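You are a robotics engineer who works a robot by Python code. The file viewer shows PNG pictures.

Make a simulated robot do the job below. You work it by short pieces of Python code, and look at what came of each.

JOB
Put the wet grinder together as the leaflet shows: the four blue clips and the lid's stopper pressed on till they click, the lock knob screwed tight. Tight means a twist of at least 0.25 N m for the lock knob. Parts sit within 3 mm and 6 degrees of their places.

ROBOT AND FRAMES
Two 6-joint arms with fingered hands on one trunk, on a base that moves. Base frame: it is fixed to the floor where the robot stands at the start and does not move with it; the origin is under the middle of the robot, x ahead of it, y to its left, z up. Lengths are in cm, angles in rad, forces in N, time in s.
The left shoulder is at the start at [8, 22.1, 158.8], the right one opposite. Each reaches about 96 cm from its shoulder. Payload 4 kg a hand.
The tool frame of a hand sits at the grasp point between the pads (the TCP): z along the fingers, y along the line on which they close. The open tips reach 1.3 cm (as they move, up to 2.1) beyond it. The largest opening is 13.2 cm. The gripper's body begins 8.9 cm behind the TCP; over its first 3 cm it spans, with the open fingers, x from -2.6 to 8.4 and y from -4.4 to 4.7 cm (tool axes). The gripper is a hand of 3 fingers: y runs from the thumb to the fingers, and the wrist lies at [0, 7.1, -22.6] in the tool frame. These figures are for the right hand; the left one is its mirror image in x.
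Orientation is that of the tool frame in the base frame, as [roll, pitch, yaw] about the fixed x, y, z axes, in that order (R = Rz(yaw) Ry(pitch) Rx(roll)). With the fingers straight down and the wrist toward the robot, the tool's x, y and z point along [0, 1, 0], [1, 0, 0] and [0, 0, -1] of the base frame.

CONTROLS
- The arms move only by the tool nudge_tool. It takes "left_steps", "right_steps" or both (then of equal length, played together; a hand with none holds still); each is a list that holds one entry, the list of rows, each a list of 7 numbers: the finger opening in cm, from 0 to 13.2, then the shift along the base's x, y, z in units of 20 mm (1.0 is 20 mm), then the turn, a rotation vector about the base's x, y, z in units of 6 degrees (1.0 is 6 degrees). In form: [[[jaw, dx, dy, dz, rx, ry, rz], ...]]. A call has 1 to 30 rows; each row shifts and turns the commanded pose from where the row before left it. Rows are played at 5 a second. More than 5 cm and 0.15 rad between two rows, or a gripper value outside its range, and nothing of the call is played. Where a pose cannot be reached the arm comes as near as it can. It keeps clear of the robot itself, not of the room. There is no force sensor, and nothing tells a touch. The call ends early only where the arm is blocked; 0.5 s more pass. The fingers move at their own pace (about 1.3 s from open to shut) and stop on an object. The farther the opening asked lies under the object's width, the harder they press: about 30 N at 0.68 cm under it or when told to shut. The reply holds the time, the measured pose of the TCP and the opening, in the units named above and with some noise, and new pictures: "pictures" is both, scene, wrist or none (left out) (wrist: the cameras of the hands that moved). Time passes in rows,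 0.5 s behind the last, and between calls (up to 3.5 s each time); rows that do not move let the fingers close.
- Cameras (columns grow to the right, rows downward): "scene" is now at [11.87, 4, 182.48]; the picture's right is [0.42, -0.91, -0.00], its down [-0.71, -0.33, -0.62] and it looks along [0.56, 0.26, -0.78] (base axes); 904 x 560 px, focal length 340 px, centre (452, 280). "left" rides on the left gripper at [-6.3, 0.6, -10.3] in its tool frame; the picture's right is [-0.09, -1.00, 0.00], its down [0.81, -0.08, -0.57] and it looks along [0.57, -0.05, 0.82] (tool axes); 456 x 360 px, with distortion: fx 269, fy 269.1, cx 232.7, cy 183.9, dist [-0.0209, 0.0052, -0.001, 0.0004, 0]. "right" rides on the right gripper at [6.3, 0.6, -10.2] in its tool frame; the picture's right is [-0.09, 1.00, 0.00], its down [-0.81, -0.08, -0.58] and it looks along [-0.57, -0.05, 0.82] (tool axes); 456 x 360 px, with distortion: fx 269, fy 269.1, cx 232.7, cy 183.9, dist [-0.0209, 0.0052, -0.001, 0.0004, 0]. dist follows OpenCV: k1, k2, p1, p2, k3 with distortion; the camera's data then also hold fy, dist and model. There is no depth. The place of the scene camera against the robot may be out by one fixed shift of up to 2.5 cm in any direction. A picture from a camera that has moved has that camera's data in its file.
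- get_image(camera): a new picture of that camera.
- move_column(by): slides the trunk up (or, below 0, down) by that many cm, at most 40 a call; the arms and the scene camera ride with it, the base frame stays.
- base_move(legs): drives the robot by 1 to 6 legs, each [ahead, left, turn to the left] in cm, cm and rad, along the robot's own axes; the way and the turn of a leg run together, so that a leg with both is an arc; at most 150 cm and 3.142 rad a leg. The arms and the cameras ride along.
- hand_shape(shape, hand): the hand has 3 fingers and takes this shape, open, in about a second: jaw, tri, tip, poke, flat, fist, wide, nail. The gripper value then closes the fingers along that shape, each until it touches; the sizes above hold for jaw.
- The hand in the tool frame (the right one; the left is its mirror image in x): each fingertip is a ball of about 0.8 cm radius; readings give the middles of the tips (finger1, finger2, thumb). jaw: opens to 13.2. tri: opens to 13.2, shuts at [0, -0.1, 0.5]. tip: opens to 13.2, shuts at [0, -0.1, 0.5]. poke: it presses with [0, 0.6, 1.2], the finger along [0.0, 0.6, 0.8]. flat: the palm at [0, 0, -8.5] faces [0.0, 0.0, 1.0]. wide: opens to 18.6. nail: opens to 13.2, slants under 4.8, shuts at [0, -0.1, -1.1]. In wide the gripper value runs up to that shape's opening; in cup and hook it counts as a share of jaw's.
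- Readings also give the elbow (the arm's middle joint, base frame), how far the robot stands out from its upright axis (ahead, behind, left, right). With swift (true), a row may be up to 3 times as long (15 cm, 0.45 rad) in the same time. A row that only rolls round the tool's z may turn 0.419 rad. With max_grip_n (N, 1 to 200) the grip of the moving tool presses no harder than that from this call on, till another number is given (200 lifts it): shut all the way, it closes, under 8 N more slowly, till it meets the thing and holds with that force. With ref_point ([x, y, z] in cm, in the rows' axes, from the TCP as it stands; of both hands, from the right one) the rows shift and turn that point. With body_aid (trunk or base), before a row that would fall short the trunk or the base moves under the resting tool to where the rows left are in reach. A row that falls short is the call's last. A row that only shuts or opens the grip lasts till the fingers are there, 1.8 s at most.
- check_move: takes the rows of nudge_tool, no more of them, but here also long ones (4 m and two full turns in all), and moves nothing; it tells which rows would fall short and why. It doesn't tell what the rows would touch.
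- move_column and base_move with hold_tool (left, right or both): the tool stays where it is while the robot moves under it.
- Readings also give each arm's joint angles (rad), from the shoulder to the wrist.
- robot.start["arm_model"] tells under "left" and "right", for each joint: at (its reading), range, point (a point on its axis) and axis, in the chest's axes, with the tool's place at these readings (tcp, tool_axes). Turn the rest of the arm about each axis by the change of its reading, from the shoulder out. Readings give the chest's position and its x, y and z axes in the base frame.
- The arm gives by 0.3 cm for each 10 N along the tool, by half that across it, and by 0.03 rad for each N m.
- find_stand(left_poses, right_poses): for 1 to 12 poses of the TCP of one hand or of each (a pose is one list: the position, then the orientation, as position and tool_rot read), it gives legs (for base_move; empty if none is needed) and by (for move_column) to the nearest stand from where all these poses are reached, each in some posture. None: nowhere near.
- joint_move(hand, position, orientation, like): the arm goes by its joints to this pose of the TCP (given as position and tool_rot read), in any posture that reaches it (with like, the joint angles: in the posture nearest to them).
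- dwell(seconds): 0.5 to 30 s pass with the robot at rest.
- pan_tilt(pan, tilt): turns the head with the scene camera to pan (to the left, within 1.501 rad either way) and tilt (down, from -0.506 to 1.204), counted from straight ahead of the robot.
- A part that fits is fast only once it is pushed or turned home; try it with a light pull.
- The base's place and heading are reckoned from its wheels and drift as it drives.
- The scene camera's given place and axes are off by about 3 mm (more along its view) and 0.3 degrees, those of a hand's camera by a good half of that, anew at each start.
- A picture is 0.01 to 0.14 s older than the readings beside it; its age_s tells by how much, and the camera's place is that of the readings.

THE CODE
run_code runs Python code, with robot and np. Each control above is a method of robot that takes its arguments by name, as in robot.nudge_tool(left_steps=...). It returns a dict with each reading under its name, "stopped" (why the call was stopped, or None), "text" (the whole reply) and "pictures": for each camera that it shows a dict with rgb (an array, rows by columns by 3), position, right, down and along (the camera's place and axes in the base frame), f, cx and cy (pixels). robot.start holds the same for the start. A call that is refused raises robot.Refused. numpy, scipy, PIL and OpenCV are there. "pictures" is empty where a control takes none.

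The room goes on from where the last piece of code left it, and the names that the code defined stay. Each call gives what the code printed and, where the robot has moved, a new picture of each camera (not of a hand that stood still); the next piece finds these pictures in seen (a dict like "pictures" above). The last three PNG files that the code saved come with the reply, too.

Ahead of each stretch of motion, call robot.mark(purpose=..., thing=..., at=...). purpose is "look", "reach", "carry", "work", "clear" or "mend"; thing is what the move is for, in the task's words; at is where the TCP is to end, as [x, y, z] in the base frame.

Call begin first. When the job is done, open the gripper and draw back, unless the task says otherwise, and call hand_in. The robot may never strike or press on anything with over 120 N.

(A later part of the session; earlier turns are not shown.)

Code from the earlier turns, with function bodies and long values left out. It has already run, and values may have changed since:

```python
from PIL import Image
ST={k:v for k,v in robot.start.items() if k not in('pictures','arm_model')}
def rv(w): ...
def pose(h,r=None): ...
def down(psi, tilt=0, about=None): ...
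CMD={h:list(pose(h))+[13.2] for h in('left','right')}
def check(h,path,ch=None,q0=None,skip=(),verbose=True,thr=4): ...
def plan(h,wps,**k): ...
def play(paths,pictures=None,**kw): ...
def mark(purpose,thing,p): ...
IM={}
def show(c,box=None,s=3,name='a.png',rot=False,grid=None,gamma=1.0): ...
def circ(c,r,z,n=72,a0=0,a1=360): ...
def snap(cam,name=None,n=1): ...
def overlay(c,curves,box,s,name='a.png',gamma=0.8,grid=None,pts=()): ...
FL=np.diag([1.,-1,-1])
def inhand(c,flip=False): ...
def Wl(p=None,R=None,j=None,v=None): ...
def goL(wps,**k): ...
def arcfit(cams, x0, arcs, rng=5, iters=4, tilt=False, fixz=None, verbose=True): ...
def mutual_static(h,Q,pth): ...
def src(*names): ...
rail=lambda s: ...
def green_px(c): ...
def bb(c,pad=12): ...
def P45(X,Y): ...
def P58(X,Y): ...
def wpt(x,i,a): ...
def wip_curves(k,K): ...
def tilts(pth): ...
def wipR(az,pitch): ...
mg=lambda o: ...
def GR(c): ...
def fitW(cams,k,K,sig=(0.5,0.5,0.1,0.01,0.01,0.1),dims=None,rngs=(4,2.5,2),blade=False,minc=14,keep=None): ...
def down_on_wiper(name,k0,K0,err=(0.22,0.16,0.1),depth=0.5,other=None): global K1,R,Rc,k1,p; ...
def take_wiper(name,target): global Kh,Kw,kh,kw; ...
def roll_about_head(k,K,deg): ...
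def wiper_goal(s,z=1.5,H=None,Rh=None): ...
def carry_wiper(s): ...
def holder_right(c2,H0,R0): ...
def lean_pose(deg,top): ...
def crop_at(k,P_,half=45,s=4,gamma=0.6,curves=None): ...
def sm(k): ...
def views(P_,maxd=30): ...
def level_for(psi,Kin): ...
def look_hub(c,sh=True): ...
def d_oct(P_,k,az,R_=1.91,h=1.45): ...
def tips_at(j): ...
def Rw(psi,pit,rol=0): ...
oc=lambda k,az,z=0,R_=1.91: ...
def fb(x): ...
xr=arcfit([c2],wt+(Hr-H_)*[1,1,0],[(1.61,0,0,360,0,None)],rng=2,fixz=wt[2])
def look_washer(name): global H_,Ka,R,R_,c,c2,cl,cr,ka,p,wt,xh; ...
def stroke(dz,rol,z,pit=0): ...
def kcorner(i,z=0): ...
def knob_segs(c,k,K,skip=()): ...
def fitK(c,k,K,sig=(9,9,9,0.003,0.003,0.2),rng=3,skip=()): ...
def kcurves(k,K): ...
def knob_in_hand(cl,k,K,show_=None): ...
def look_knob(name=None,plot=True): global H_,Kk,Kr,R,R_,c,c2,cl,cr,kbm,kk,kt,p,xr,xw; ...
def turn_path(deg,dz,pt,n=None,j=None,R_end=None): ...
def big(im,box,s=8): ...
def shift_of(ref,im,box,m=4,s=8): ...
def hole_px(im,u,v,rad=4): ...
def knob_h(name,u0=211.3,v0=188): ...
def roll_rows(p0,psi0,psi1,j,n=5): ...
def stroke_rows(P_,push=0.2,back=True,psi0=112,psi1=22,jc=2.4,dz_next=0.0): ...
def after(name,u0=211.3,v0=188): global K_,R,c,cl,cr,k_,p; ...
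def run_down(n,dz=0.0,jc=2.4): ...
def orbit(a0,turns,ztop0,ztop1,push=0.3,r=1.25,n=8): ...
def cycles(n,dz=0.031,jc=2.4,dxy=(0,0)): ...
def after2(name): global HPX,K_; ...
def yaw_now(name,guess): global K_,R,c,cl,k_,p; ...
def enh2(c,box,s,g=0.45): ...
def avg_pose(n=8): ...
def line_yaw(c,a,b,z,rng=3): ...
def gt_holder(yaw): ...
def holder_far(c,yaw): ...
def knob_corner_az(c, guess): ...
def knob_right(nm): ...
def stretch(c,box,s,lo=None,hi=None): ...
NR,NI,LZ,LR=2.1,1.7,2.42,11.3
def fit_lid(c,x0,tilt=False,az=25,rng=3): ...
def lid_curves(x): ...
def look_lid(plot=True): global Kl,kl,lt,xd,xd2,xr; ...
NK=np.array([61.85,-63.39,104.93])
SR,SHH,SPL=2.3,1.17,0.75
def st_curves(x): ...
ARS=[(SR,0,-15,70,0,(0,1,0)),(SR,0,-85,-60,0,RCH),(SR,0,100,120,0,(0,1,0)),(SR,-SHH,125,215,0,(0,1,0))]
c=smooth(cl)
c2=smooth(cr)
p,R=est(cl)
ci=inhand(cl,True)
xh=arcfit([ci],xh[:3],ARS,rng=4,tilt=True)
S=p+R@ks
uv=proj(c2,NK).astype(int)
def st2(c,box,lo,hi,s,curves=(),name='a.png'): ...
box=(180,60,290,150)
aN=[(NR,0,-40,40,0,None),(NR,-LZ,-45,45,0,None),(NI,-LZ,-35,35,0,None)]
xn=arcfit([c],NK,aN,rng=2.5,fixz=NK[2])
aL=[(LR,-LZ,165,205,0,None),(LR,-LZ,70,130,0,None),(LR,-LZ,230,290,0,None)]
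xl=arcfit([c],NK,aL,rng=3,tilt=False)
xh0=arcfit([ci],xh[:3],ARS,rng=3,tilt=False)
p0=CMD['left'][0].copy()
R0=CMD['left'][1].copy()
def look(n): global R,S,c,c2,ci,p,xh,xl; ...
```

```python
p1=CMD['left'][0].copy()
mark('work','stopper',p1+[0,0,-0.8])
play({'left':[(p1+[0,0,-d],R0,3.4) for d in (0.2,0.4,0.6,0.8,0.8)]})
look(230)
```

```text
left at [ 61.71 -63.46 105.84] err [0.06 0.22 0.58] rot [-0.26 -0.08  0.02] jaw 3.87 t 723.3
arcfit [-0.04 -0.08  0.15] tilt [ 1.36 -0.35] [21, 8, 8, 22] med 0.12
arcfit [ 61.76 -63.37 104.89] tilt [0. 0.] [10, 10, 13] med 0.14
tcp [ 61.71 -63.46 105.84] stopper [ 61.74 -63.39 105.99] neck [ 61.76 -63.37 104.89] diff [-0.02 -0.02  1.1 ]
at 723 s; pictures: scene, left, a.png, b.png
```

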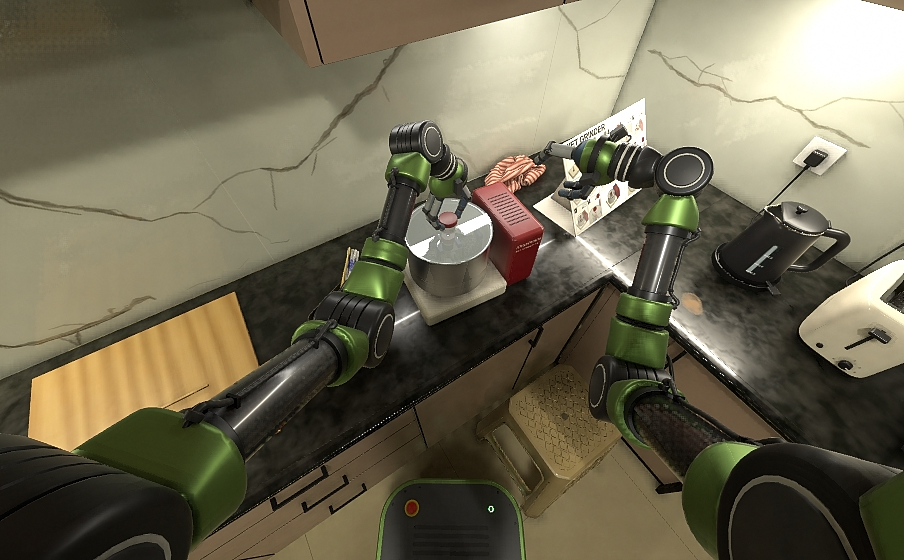

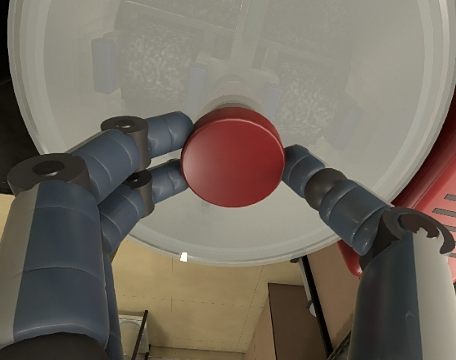

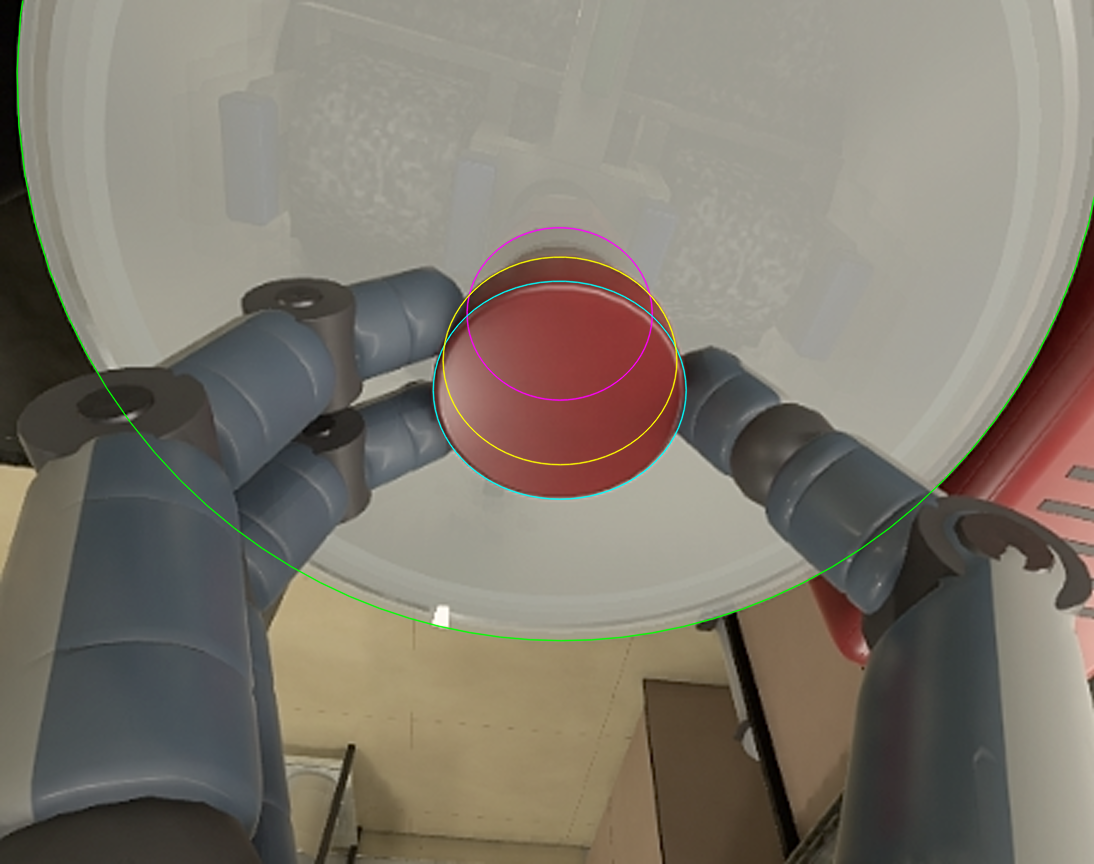

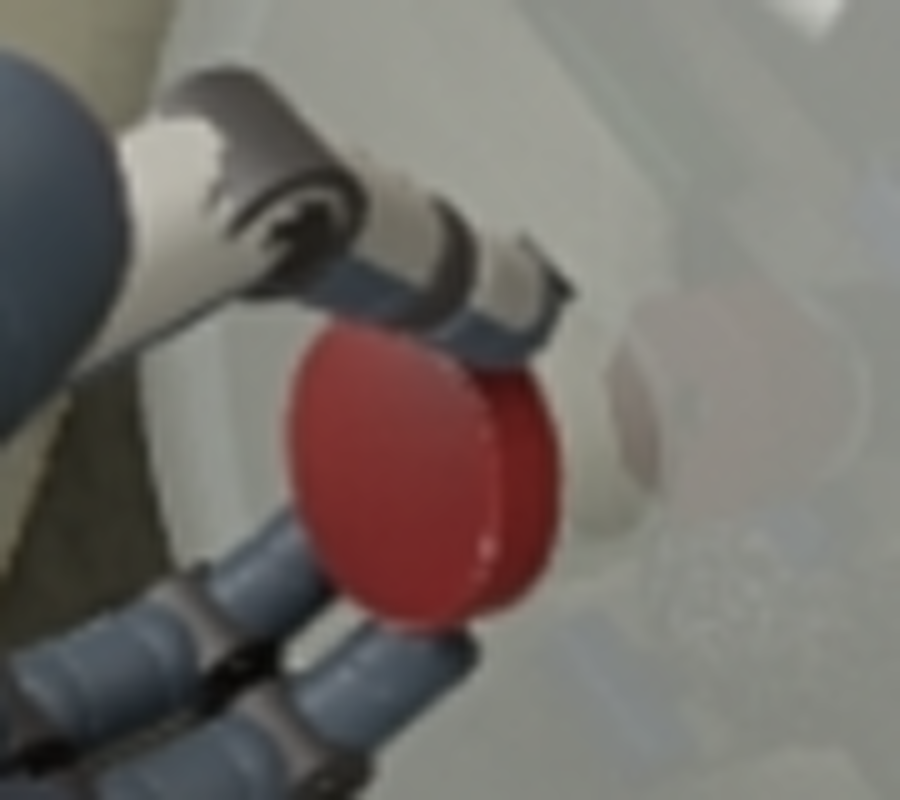

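```python
play({'left':[(p1+[0,0,-d],R0,3.4) for d in (1.0,1.15,1.15)]})
look(231)
Image.open('b.png').save('c.png')
play({'left':[(p1+[0,0,-d],R0,3.4) for d in (0.8,0.45,0.15,-0.05,-0.2)]})
look(232)
```

```text
left at [ 61.72 -63.48 105.79] err [0.07 0.2  0.88] rot [-0.48 -0.15  0.07] jaw 3.88 t 724.2
arcfit [-0.02 -0.09  0.21] tilt [1.64 0.05] [21, 8, 8, 22] med 0.15
arcfit [ 61.76 -63.38 104.89] tilt [0. 0.] [10, 10, 11] med 0.10
tcp [ 61.72 -63.48 105.79] stopper [ 61.74 -63.39 106.  ] neck [ 61.76 -63.38 104.89] diff [-0.03 -0.01  1.11]
left at [ 61.82 -63.38 106.31] err [0.18 0.3  0.05] rot [-0.03  0.04 -0.1 ] jaw 3.86 t 725.7
arcfit [-0.03 -0.09  0.07] tilt [2.01 0.17] [21, 8, 8, 22] med 0.13
arcfit [ 61.73 -63.58 104.92] tilt [0. 0.] [10, 9, 11] med 0.48
tcp [ 61.82 -63.38 106.31] stopper [ 61.85 -63.29 106.38] neck [ 61.73 -63.58 104.92] diff [0.12 0.29 1.46]
at 726 s; pictures: scene, left, c.png, a.png, b.png
```

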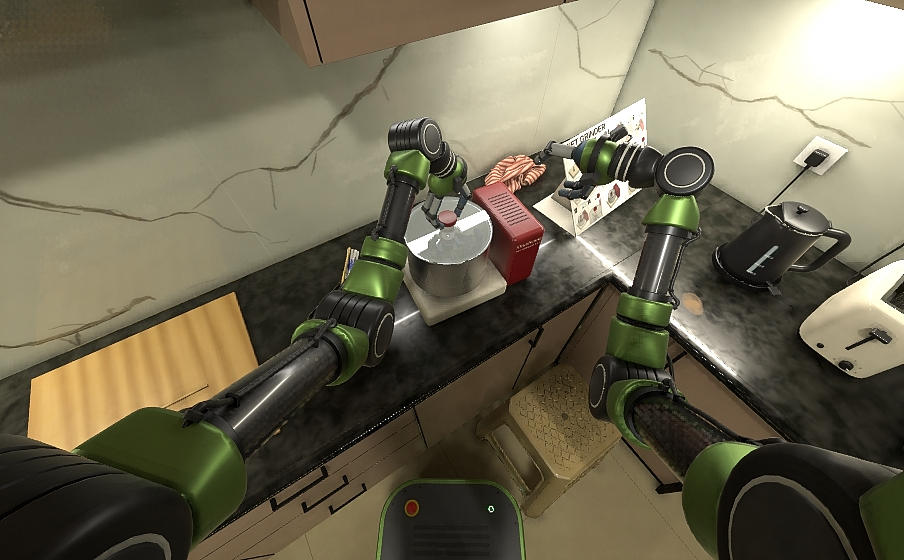

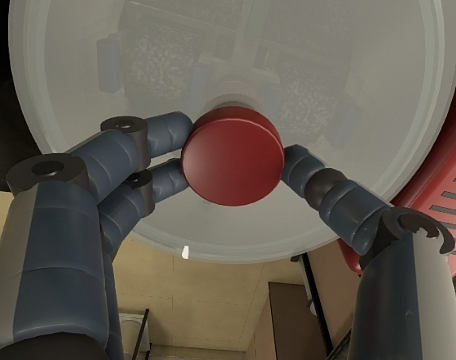

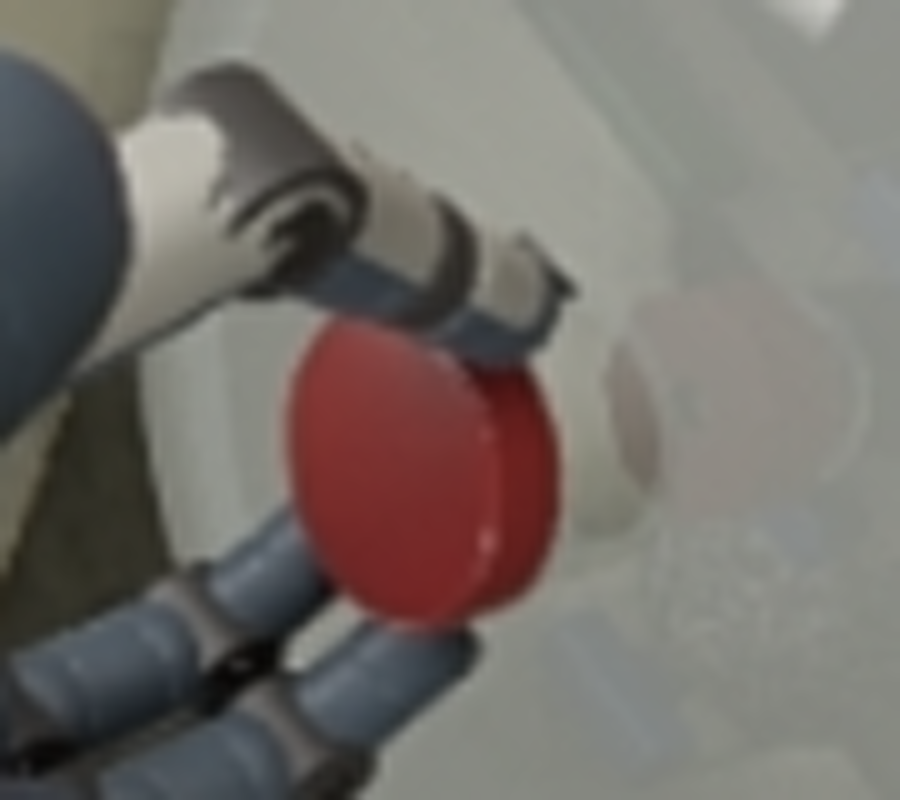

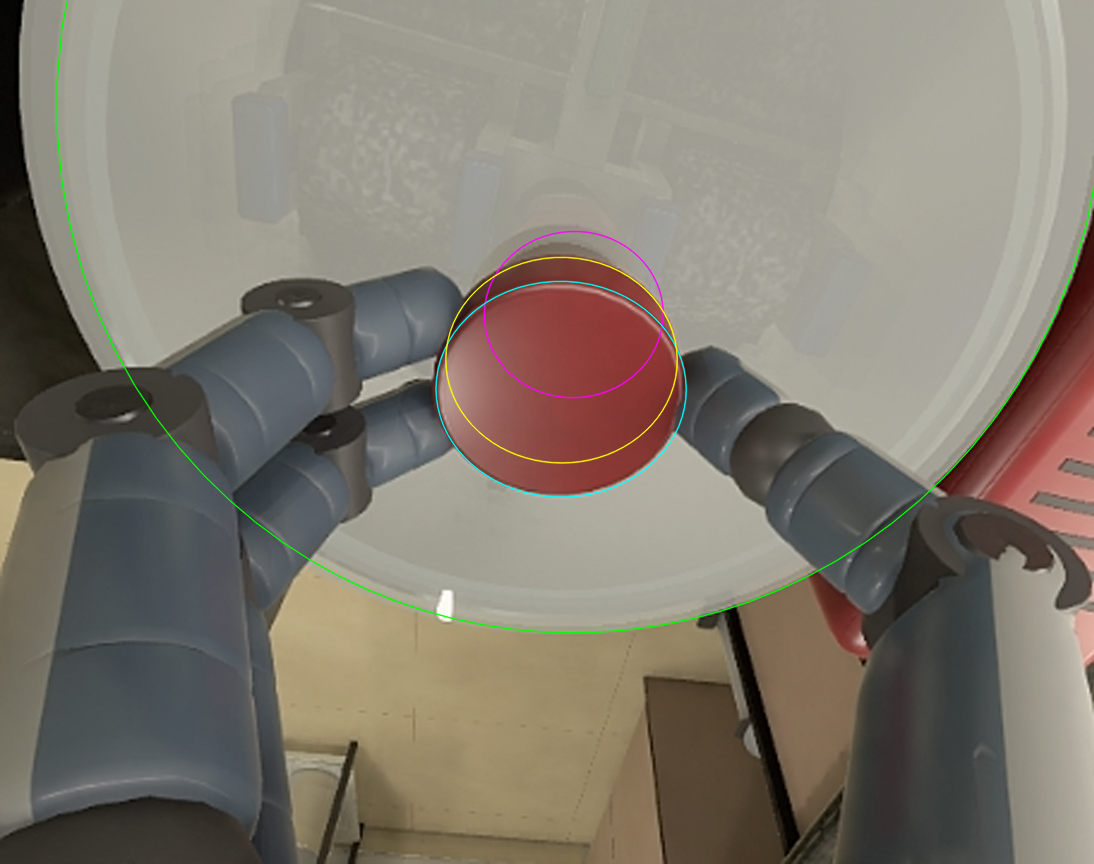

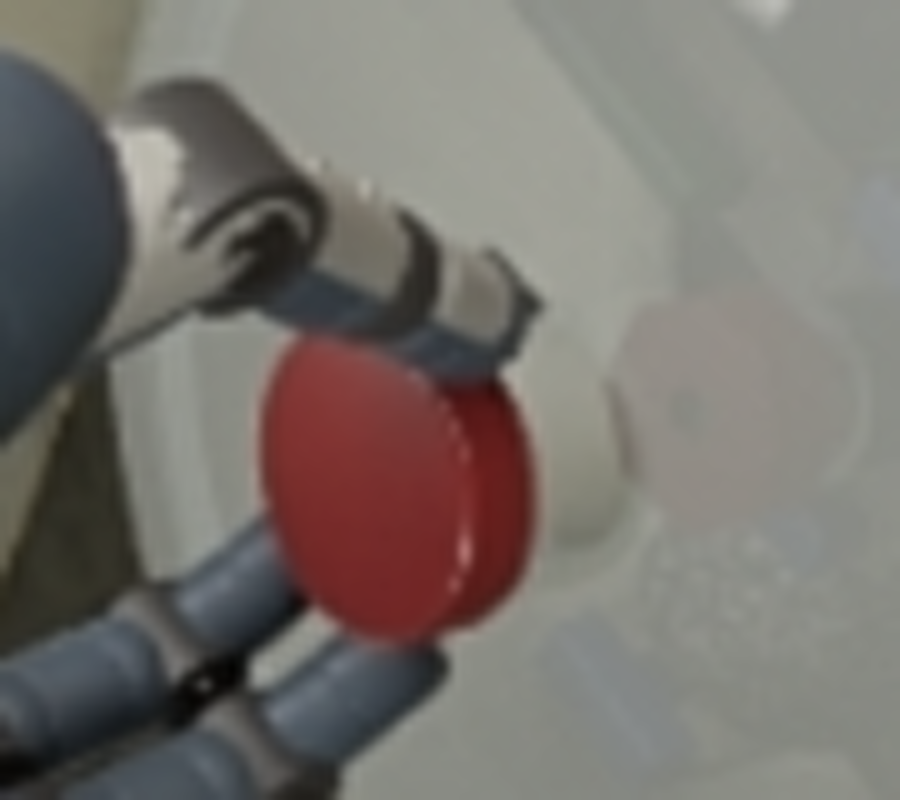

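```python
xl=arcfit([c],S-[0,0,1.1],aL,rng=3,tilt=True);print('diff',S-xl[:3])
aR=[(LR,-LZ,-30,30,0,None),(LR,-LZ-0.25,215,290,0,None),(LR,-LZ,60,160,0,None)]
for n,dz in ((228,0),(231,0),(232,0.4)):
    arcfit([sm('R%d'%n)],xr[:3]+[0,0,dz],aR,rng=2,tilt=True)
overlay(c,[circ((0,0),LR,-LZ)@rv([xl[3],xl[4],0]).T+xl[:3]],None,2.4,'a.png')
o=np.hstack([show(sm('R231'),(120,60,340,330),3,None),show(c2,(120,60,340,330),3,None)]);Image.fromarray(o).save('b.png')
```

```text
arcfit [ 61.86 -63.22 105.32] tilt [-0.05 -0.96] [10, 9, 11] med 0.07
diff [-0.01 -0.07  1.06]
arcfit [ 61.98 -63.14 104.93] tilt [0.12 0.02] [14, 18, 23] med 0.12
arcfit [ 61.96 -63.14 104.92] tilt [ 0.17 -0.  ] [14, 18, 25] med 0.14
arcfit [ 61.98 -63.17 105.3 ] tilt [ 0.2  -0.05] [14, 13, 25] med 0.26
at 726 s; pictures: a.png, b.png
```

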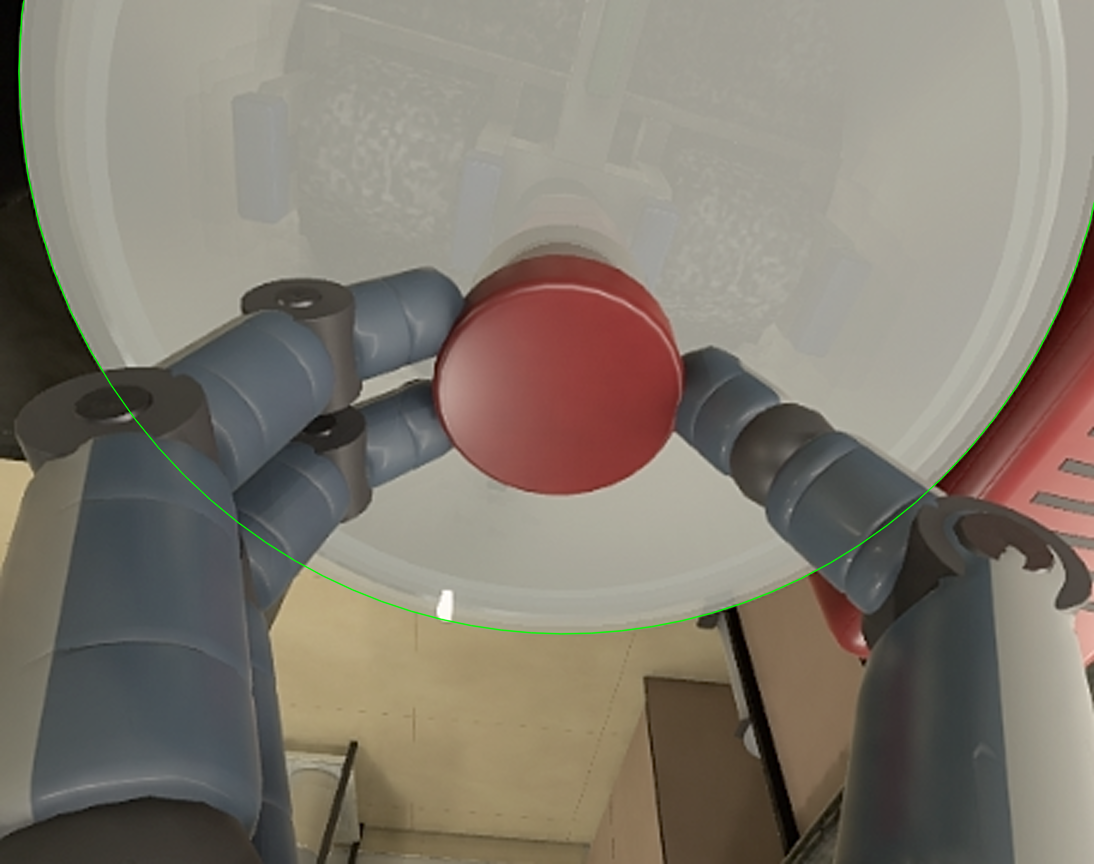

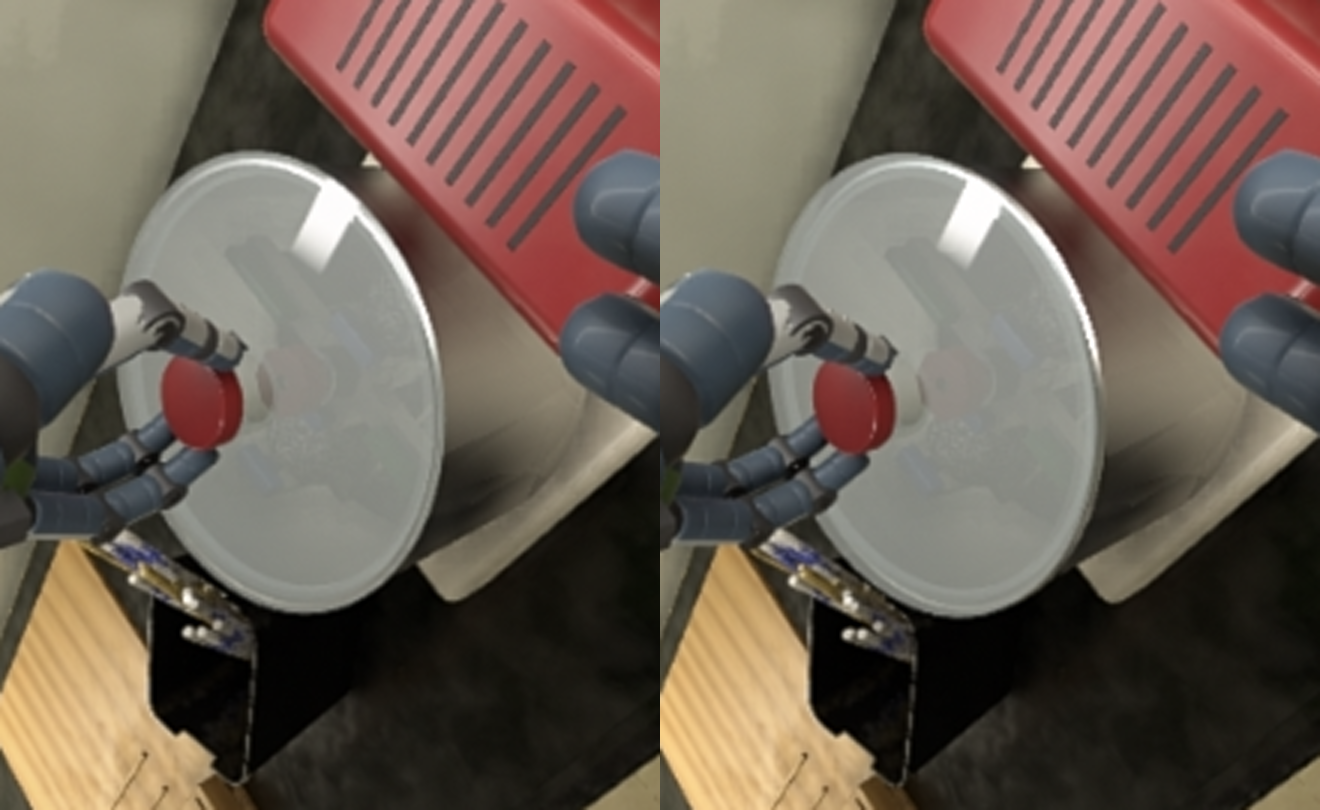

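```python
p2=CMD['left'][0].copy()
mark('work','stopper',p2+[-0.04,-0.05,-0.65])
play({'left':[(p2+[-0.03,-0.04,-0.25],R0,3.4),(p2+[-0.04,-0.05,-0.5],R0,3.4),(p2+[-0.04,-0.05,-0.65],R0,3.4)]})
xl[:3]=[61.77,-63.38,104.9]
look(233)
xl=arcfit([c],xl[:3],aL,rng=3,tilt=True)
arcfit([c2],xr[:3],aR,rng=2,tilt=True)
```

```text
left at [ 61.7  -63.56 105.89] err [0.09 0.17 0.28] rot [-0.14 -0.08 -0.1 ] jaw 3.87 t 726.5
arcfit [-0.05 -0.09  0.1 ] tilt [ 1.7 -0.5] [21, 8, 8, 22] med 0.12
arcfit [ 61.8  -63.47 104.91] tilt [0. 0.] [10, 9, 12] med 0.09
tcp [ 61.7  -63.56 105.89] stopper [ 61.74 -63.47 105.99] neck [ 61.8  -63.47 104.91] diff [-0.06 -0.    1.08]
arcfit [ 61.78 -63.45 104.91] tilt [-0.11 -0.09] [10, 9, 11] med 0.06
arcfit [ 61.85 -63.16 104.86] tilt [ 0.08 -0.12] [14, 18, 25] med 0.13
at 727 s; pictures: scene, left, a.png, b.png
```

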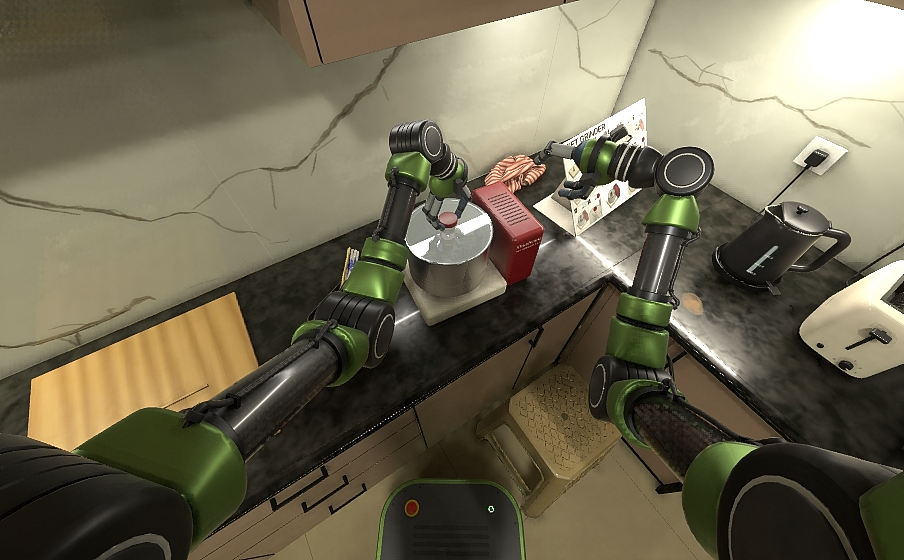

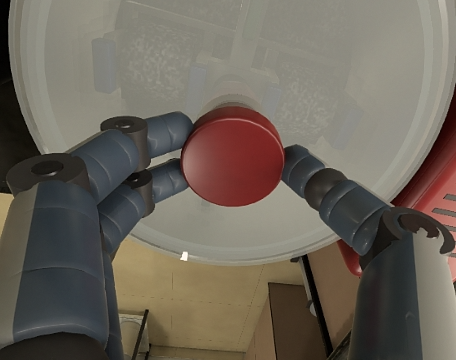

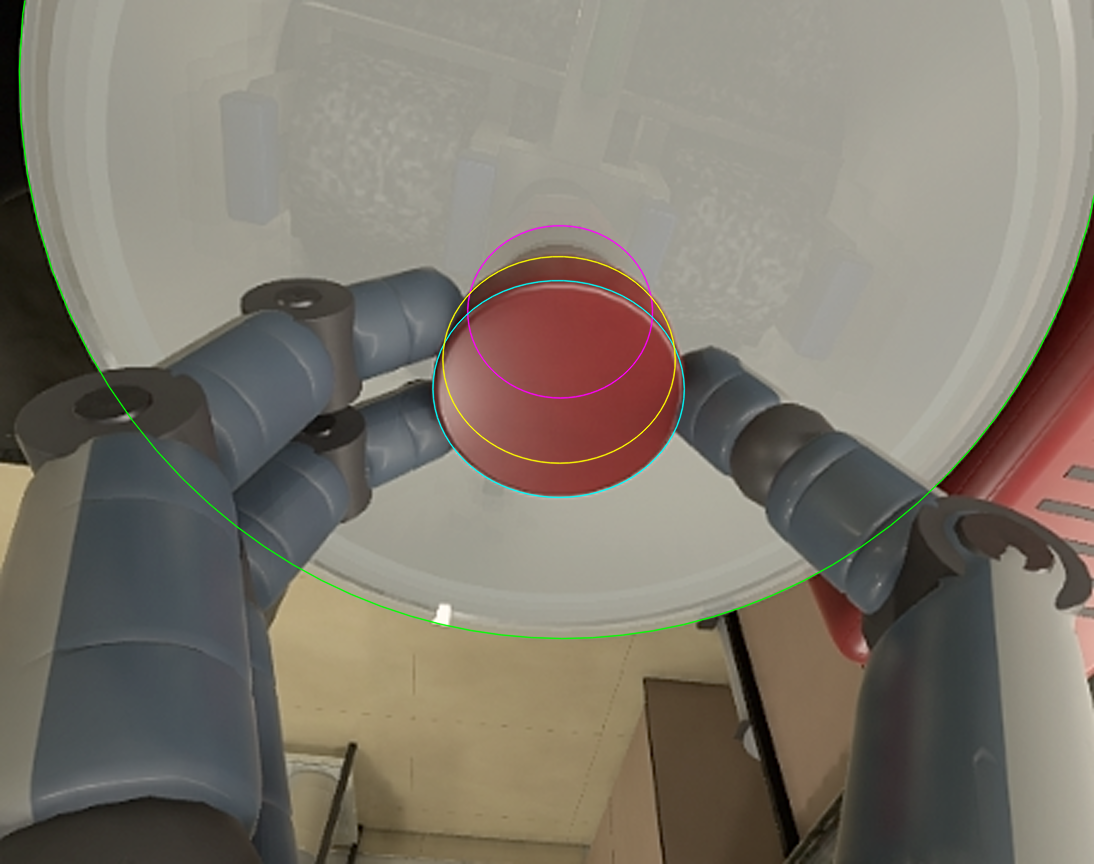

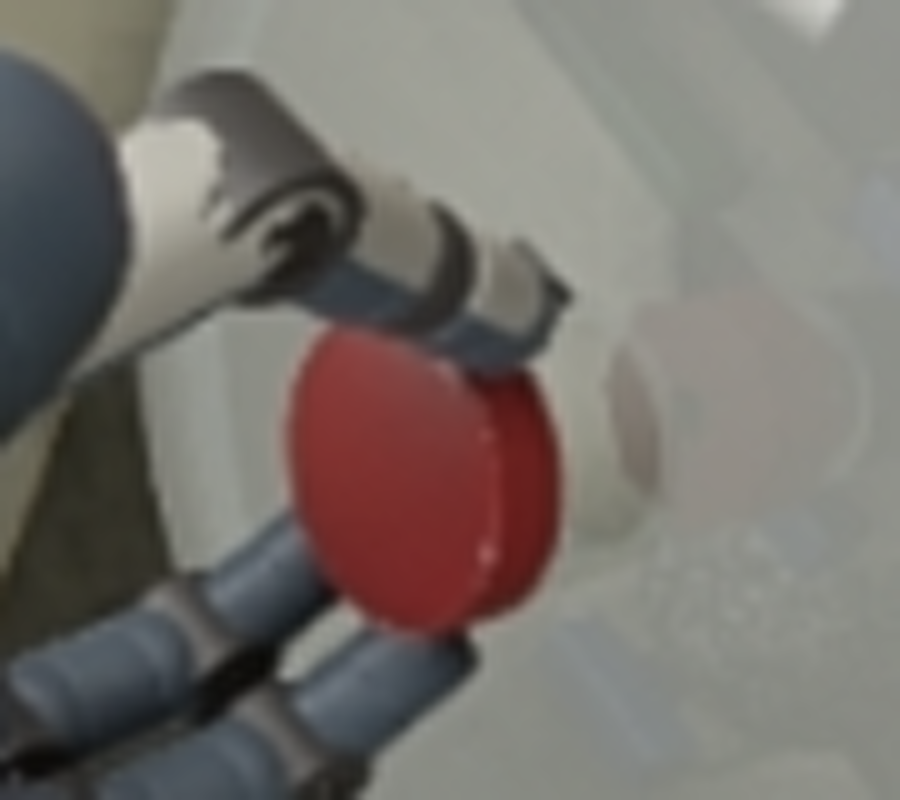

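```python
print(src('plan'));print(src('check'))
p3=CMD['left'][0].copy()
wps=[Wl(p3+[-0.3,0.1,3.6],R0,7.0,8),Wl(np.array([54.,-58,112.5]),R0,7.0,15),Wl(np.array([45.,-46,114.]),R0,7.0,20)]
sv=CMD['left'][2];CMD['left'][2]=7.0
pth=plan('left',wps);CMD['left'][2]=sv
Q,e,wst=check('left',pth,skip=('neck','lid','shaft','gdrum'));print(e,wst,mutual_static('left',Q,pth),len(pth))
print(np.array([q[0] for q in pth]))
```

```text
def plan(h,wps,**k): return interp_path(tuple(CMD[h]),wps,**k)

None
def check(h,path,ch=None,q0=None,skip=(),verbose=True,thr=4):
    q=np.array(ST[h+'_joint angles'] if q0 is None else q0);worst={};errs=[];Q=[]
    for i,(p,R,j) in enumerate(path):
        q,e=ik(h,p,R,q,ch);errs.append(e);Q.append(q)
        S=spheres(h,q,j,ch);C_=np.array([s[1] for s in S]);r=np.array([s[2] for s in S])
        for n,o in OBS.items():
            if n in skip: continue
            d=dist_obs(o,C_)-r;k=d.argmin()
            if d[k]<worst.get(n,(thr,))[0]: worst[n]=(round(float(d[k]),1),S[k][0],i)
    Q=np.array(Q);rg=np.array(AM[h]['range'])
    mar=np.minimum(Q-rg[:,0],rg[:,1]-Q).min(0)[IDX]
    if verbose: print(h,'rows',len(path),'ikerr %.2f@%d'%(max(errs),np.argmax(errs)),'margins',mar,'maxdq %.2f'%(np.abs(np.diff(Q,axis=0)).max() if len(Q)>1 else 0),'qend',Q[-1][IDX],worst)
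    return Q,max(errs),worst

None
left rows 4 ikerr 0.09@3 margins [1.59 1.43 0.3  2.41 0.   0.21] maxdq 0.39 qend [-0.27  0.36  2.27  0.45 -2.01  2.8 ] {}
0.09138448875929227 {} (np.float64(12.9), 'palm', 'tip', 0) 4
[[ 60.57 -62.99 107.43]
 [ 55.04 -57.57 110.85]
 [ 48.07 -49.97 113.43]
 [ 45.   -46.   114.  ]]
at 727 s; pictures: none, as the robot has not moved
```

```python
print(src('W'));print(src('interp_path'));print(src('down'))
sv=CMD['left'][2];CMD['left'][2]=7.0
for end,psi in (((50,-52,113),92),((52,-50,113),80),((48,-50,112),70),((52,-54,114),92)):
    wps=[Wl(p3+[-0.2,0.1,3.4],R0,7.0,1.3),Wl(np.array([57.,-60.5,111]),R0,7.0,2.5),Wl(np.array(end,float),down(psi),7.0,3)]
    pth=plan('left',wps)
    Q,e,wst=check('left',pth,skip=());print(mutual_static('left',Q,pth),len(pth))
CMD['left'][2]=sv
print(np.array([q[0] for q in pth]),down(92))
```

```text
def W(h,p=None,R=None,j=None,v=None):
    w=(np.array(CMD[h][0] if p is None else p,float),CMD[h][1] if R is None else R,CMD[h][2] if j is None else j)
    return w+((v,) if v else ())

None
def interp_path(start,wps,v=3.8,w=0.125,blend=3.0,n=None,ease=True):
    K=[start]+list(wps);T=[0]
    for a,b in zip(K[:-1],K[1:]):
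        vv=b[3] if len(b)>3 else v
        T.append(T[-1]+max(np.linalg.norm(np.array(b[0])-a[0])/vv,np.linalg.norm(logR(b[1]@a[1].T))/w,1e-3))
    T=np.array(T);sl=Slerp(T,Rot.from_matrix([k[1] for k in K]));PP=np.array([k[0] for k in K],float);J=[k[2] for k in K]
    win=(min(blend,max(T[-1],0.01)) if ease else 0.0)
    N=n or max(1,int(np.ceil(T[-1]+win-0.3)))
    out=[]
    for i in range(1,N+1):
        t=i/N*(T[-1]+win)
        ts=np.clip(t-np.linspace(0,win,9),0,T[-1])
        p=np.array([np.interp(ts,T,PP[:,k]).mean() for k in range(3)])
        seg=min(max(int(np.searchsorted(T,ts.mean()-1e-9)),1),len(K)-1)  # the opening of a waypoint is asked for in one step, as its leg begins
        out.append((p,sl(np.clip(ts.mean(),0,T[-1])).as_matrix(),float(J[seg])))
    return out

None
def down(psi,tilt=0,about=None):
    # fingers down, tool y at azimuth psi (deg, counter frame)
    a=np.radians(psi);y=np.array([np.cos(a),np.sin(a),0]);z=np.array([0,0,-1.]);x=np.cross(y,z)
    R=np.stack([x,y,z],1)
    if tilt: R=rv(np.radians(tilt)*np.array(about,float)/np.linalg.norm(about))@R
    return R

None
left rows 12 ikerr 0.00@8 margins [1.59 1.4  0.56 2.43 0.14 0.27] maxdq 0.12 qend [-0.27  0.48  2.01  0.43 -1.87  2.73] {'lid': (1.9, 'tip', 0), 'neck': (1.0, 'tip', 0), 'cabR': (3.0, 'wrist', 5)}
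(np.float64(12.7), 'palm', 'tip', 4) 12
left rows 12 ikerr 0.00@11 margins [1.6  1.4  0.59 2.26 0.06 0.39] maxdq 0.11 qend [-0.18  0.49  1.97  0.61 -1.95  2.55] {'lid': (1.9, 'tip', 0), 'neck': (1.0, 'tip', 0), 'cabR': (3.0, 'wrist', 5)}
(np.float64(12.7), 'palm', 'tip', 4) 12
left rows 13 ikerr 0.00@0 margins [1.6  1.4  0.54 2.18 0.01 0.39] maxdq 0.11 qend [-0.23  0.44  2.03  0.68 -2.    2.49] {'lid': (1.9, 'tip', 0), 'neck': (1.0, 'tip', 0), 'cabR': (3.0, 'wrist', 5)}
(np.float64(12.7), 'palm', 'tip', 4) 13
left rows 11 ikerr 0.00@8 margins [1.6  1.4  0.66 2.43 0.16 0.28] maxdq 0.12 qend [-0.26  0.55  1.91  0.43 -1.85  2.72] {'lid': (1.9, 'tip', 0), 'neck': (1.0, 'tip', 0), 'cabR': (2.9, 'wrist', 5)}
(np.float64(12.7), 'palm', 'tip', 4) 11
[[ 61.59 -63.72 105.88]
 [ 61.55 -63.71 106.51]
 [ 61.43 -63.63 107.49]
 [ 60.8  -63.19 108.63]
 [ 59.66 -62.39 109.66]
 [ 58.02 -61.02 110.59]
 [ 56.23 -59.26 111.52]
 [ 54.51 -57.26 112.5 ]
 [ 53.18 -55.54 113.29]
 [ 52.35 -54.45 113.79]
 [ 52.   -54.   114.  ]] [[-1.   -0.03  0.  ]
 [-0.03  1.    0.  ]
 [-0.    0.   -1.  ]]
at 727 s; pictures: none, as the robot has not moved
```

```python
mark('clear','stopper',np.array([52.,-54,114]))
play({'left':[(p3+[0,0,0.15],R0,3.4)]+[(p3+[0,0,0.15],R0,7.0)]*3})
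print(ST['left_fingertips'])
assert ST['left_gripper_width']>6
goL([Wl(p3+[-0.2,0.1,3.4],R0,7.0,1.3),Wl(np.array([57.,-60.5,111]),R0,7.0,2.5),Wl(np.array([52.,-54,114]),down(92),7.0,3)],skip=('neck','lid','shaft','gdrum'))
snap('left','L234',4);snap('right','R234',4);snap('scene','S234',4);c=sm('L234');c2=sm('R234')
xf=arcfit([c2],xr[:3],aR,rng=2,tilt=True)
show(c2,(110,60,340,330),4,'a.png');show(c,None,2.4,'b.png');show(IM['S234'],(330,130,620,350),4,'c.png')
```

```text
left at [ 61.72 -63.52 105.86] err [0.12 0.22 0.1 ] rot [-0.15  0.04 -0.1 ] jaw 6.84 t 728.4
[[-1.19, 4.2, 0.54], [1.16, 4.15, 0.54], [0.07, -4.42, 0.44]]
left rows 11 ikerr 0.00@8 margins [1.6  1.4  0.66 2.43 0.16 0.28] maxdq 0.12 qend [-0.26  0.55  1.91  0.43 -1.85  2.72] {'cabR': (2.9, 'wrist', 5)}
left at [ 52.09 -53.94 114.05] err [0.09 0.06 0.05] rot [-0.26 -0.12  0.07] jaw 6.85 t 731.2
arcfit [ 61.89 -63.16 104.84] tilt [0.14 0.01] [15, 18, 25] med 0.10
at 731 s; pictures: scene, left, a.png, b.png, c.png
```

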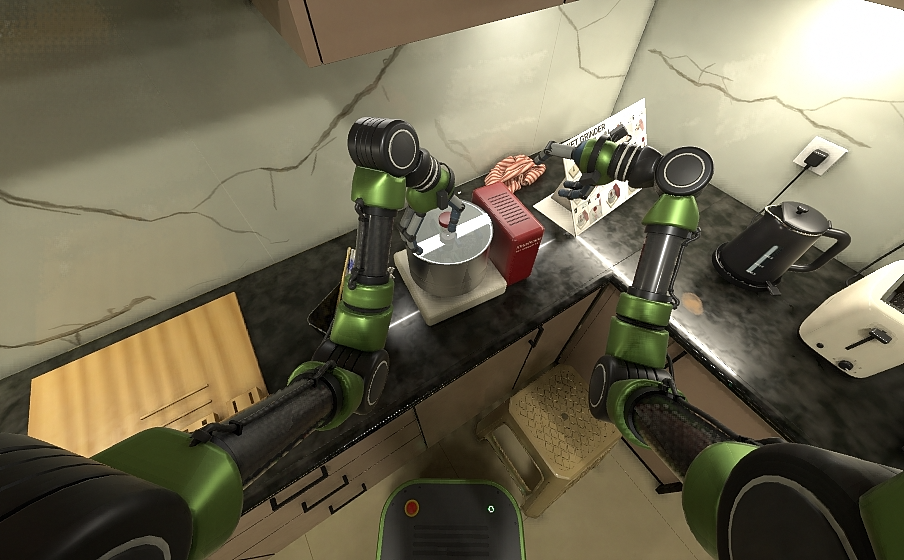

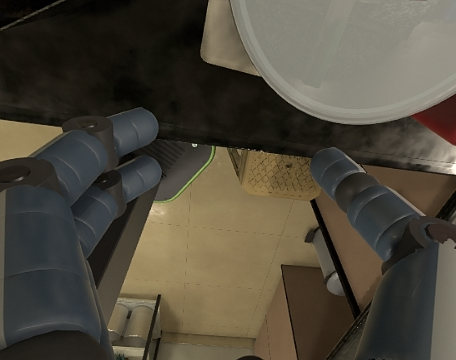

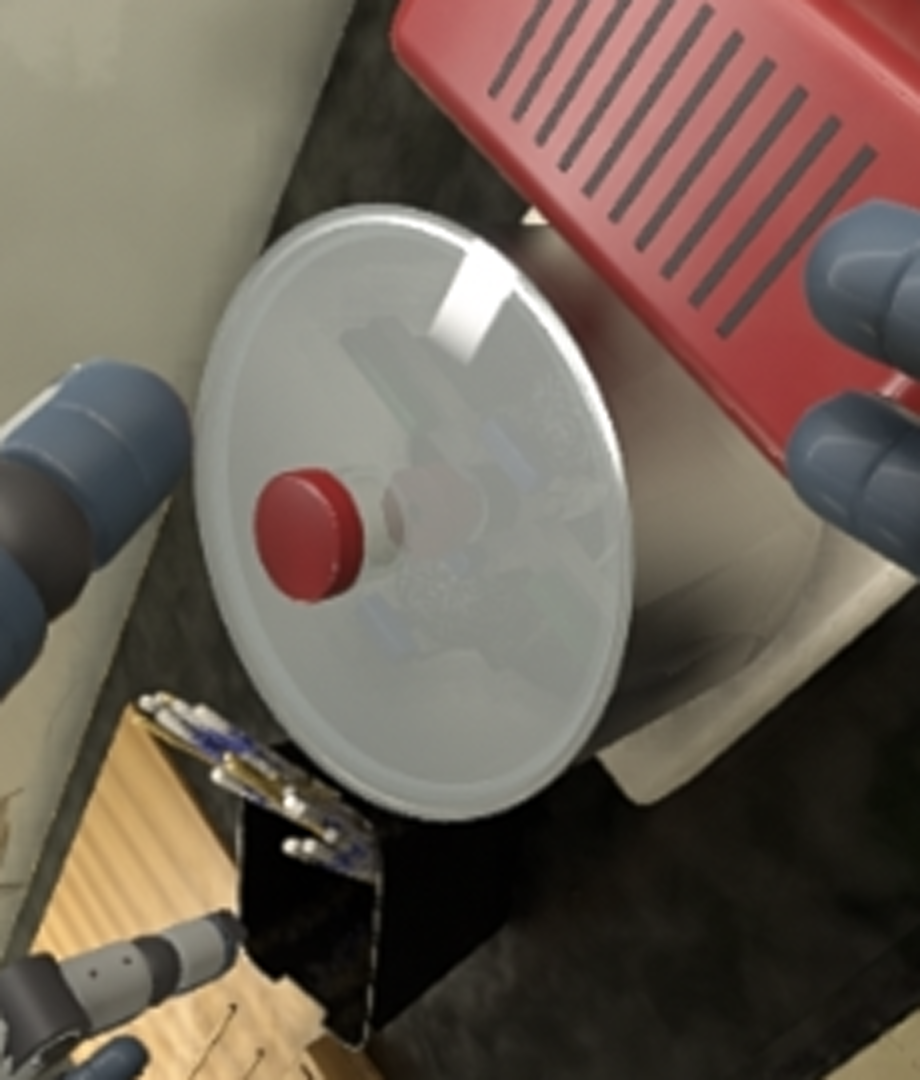

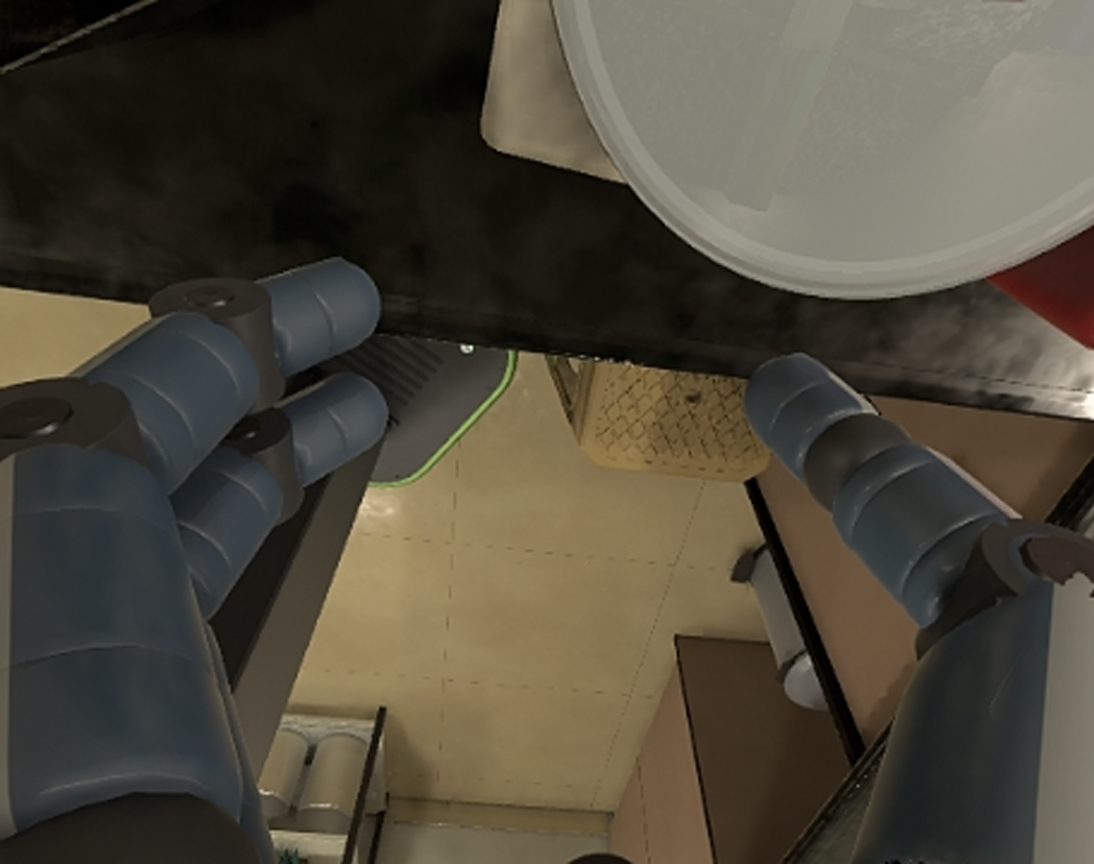

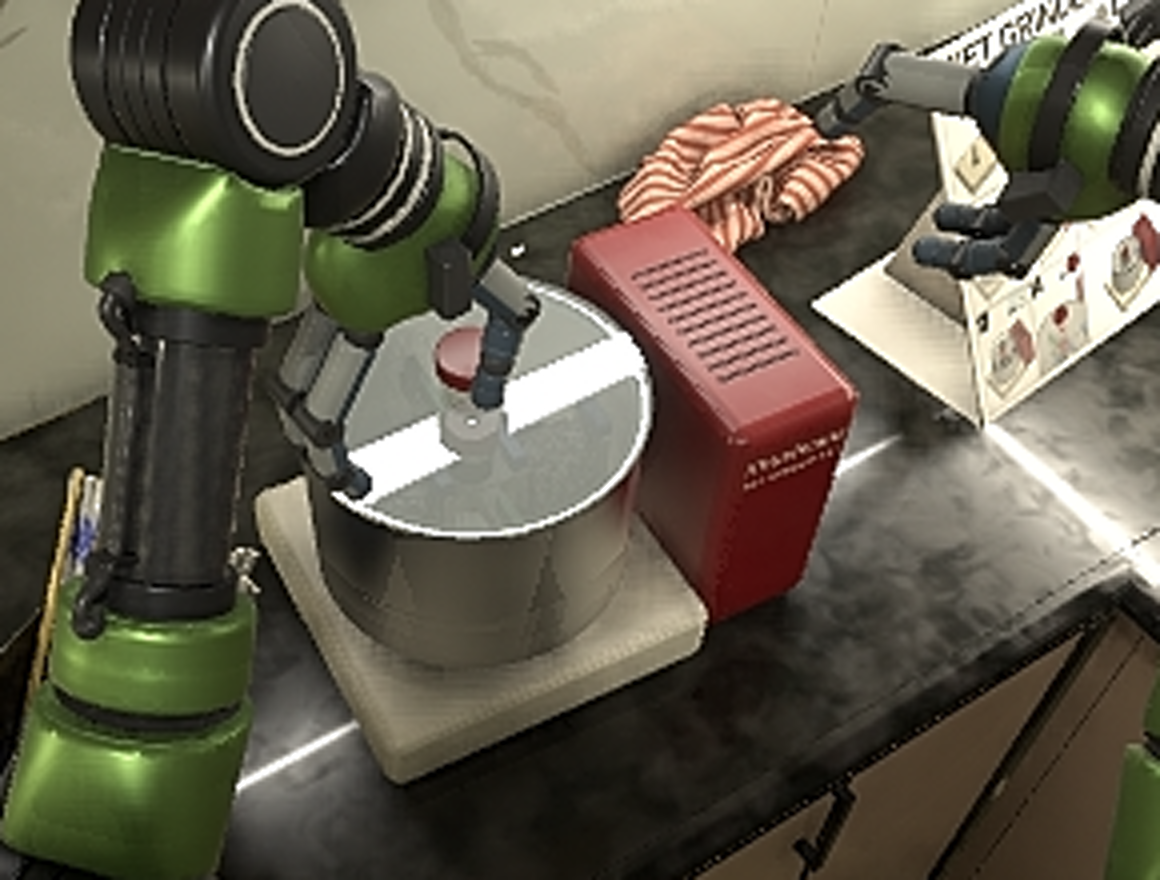

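```python
show(IM['S234'],(0,260,380,480),3,'a.png')
for h in ('left','right'):
    pp,RR=pose(h);Q,e,w=check(h,[(pp,RR,7.0)],thr=15);print(h,pp,ST[h+'_gripper_width'])
show(c2,None,2.4,'b.png')
```

```text
left rows 1 ikerr 0.00@0 margins [1.61 1.62 0.65 2.43 0.16 0.29] maxdq 0.00 qend [-0.26  0.55  1.91  0.44 -1.85  2.72] {'cabL': (12.0, 'wrist', 0), 'cabR': (5.1, 'wrist', 0), 'cup': (10.9, 'tip', 0), 'gdrum': (10.3, 'tip', 0), 'lid': (10.2, 'tip', 0), 'neck': (11.5, 'tip', 0)}
left [ 52.09 -53.94 114.05] 6.85
right rows 1 ikerr 0.00@0 margins [1.61 1.63 0.74 1.65 0.62 1.01] maxdq 0.00 qend [ 0.26  0.48  1.82  1.21 -1.38  1.99] {}
right [ 48.53 -80.78 119.77] 6.91
at 731 s; pictures: a.png, b.png
```

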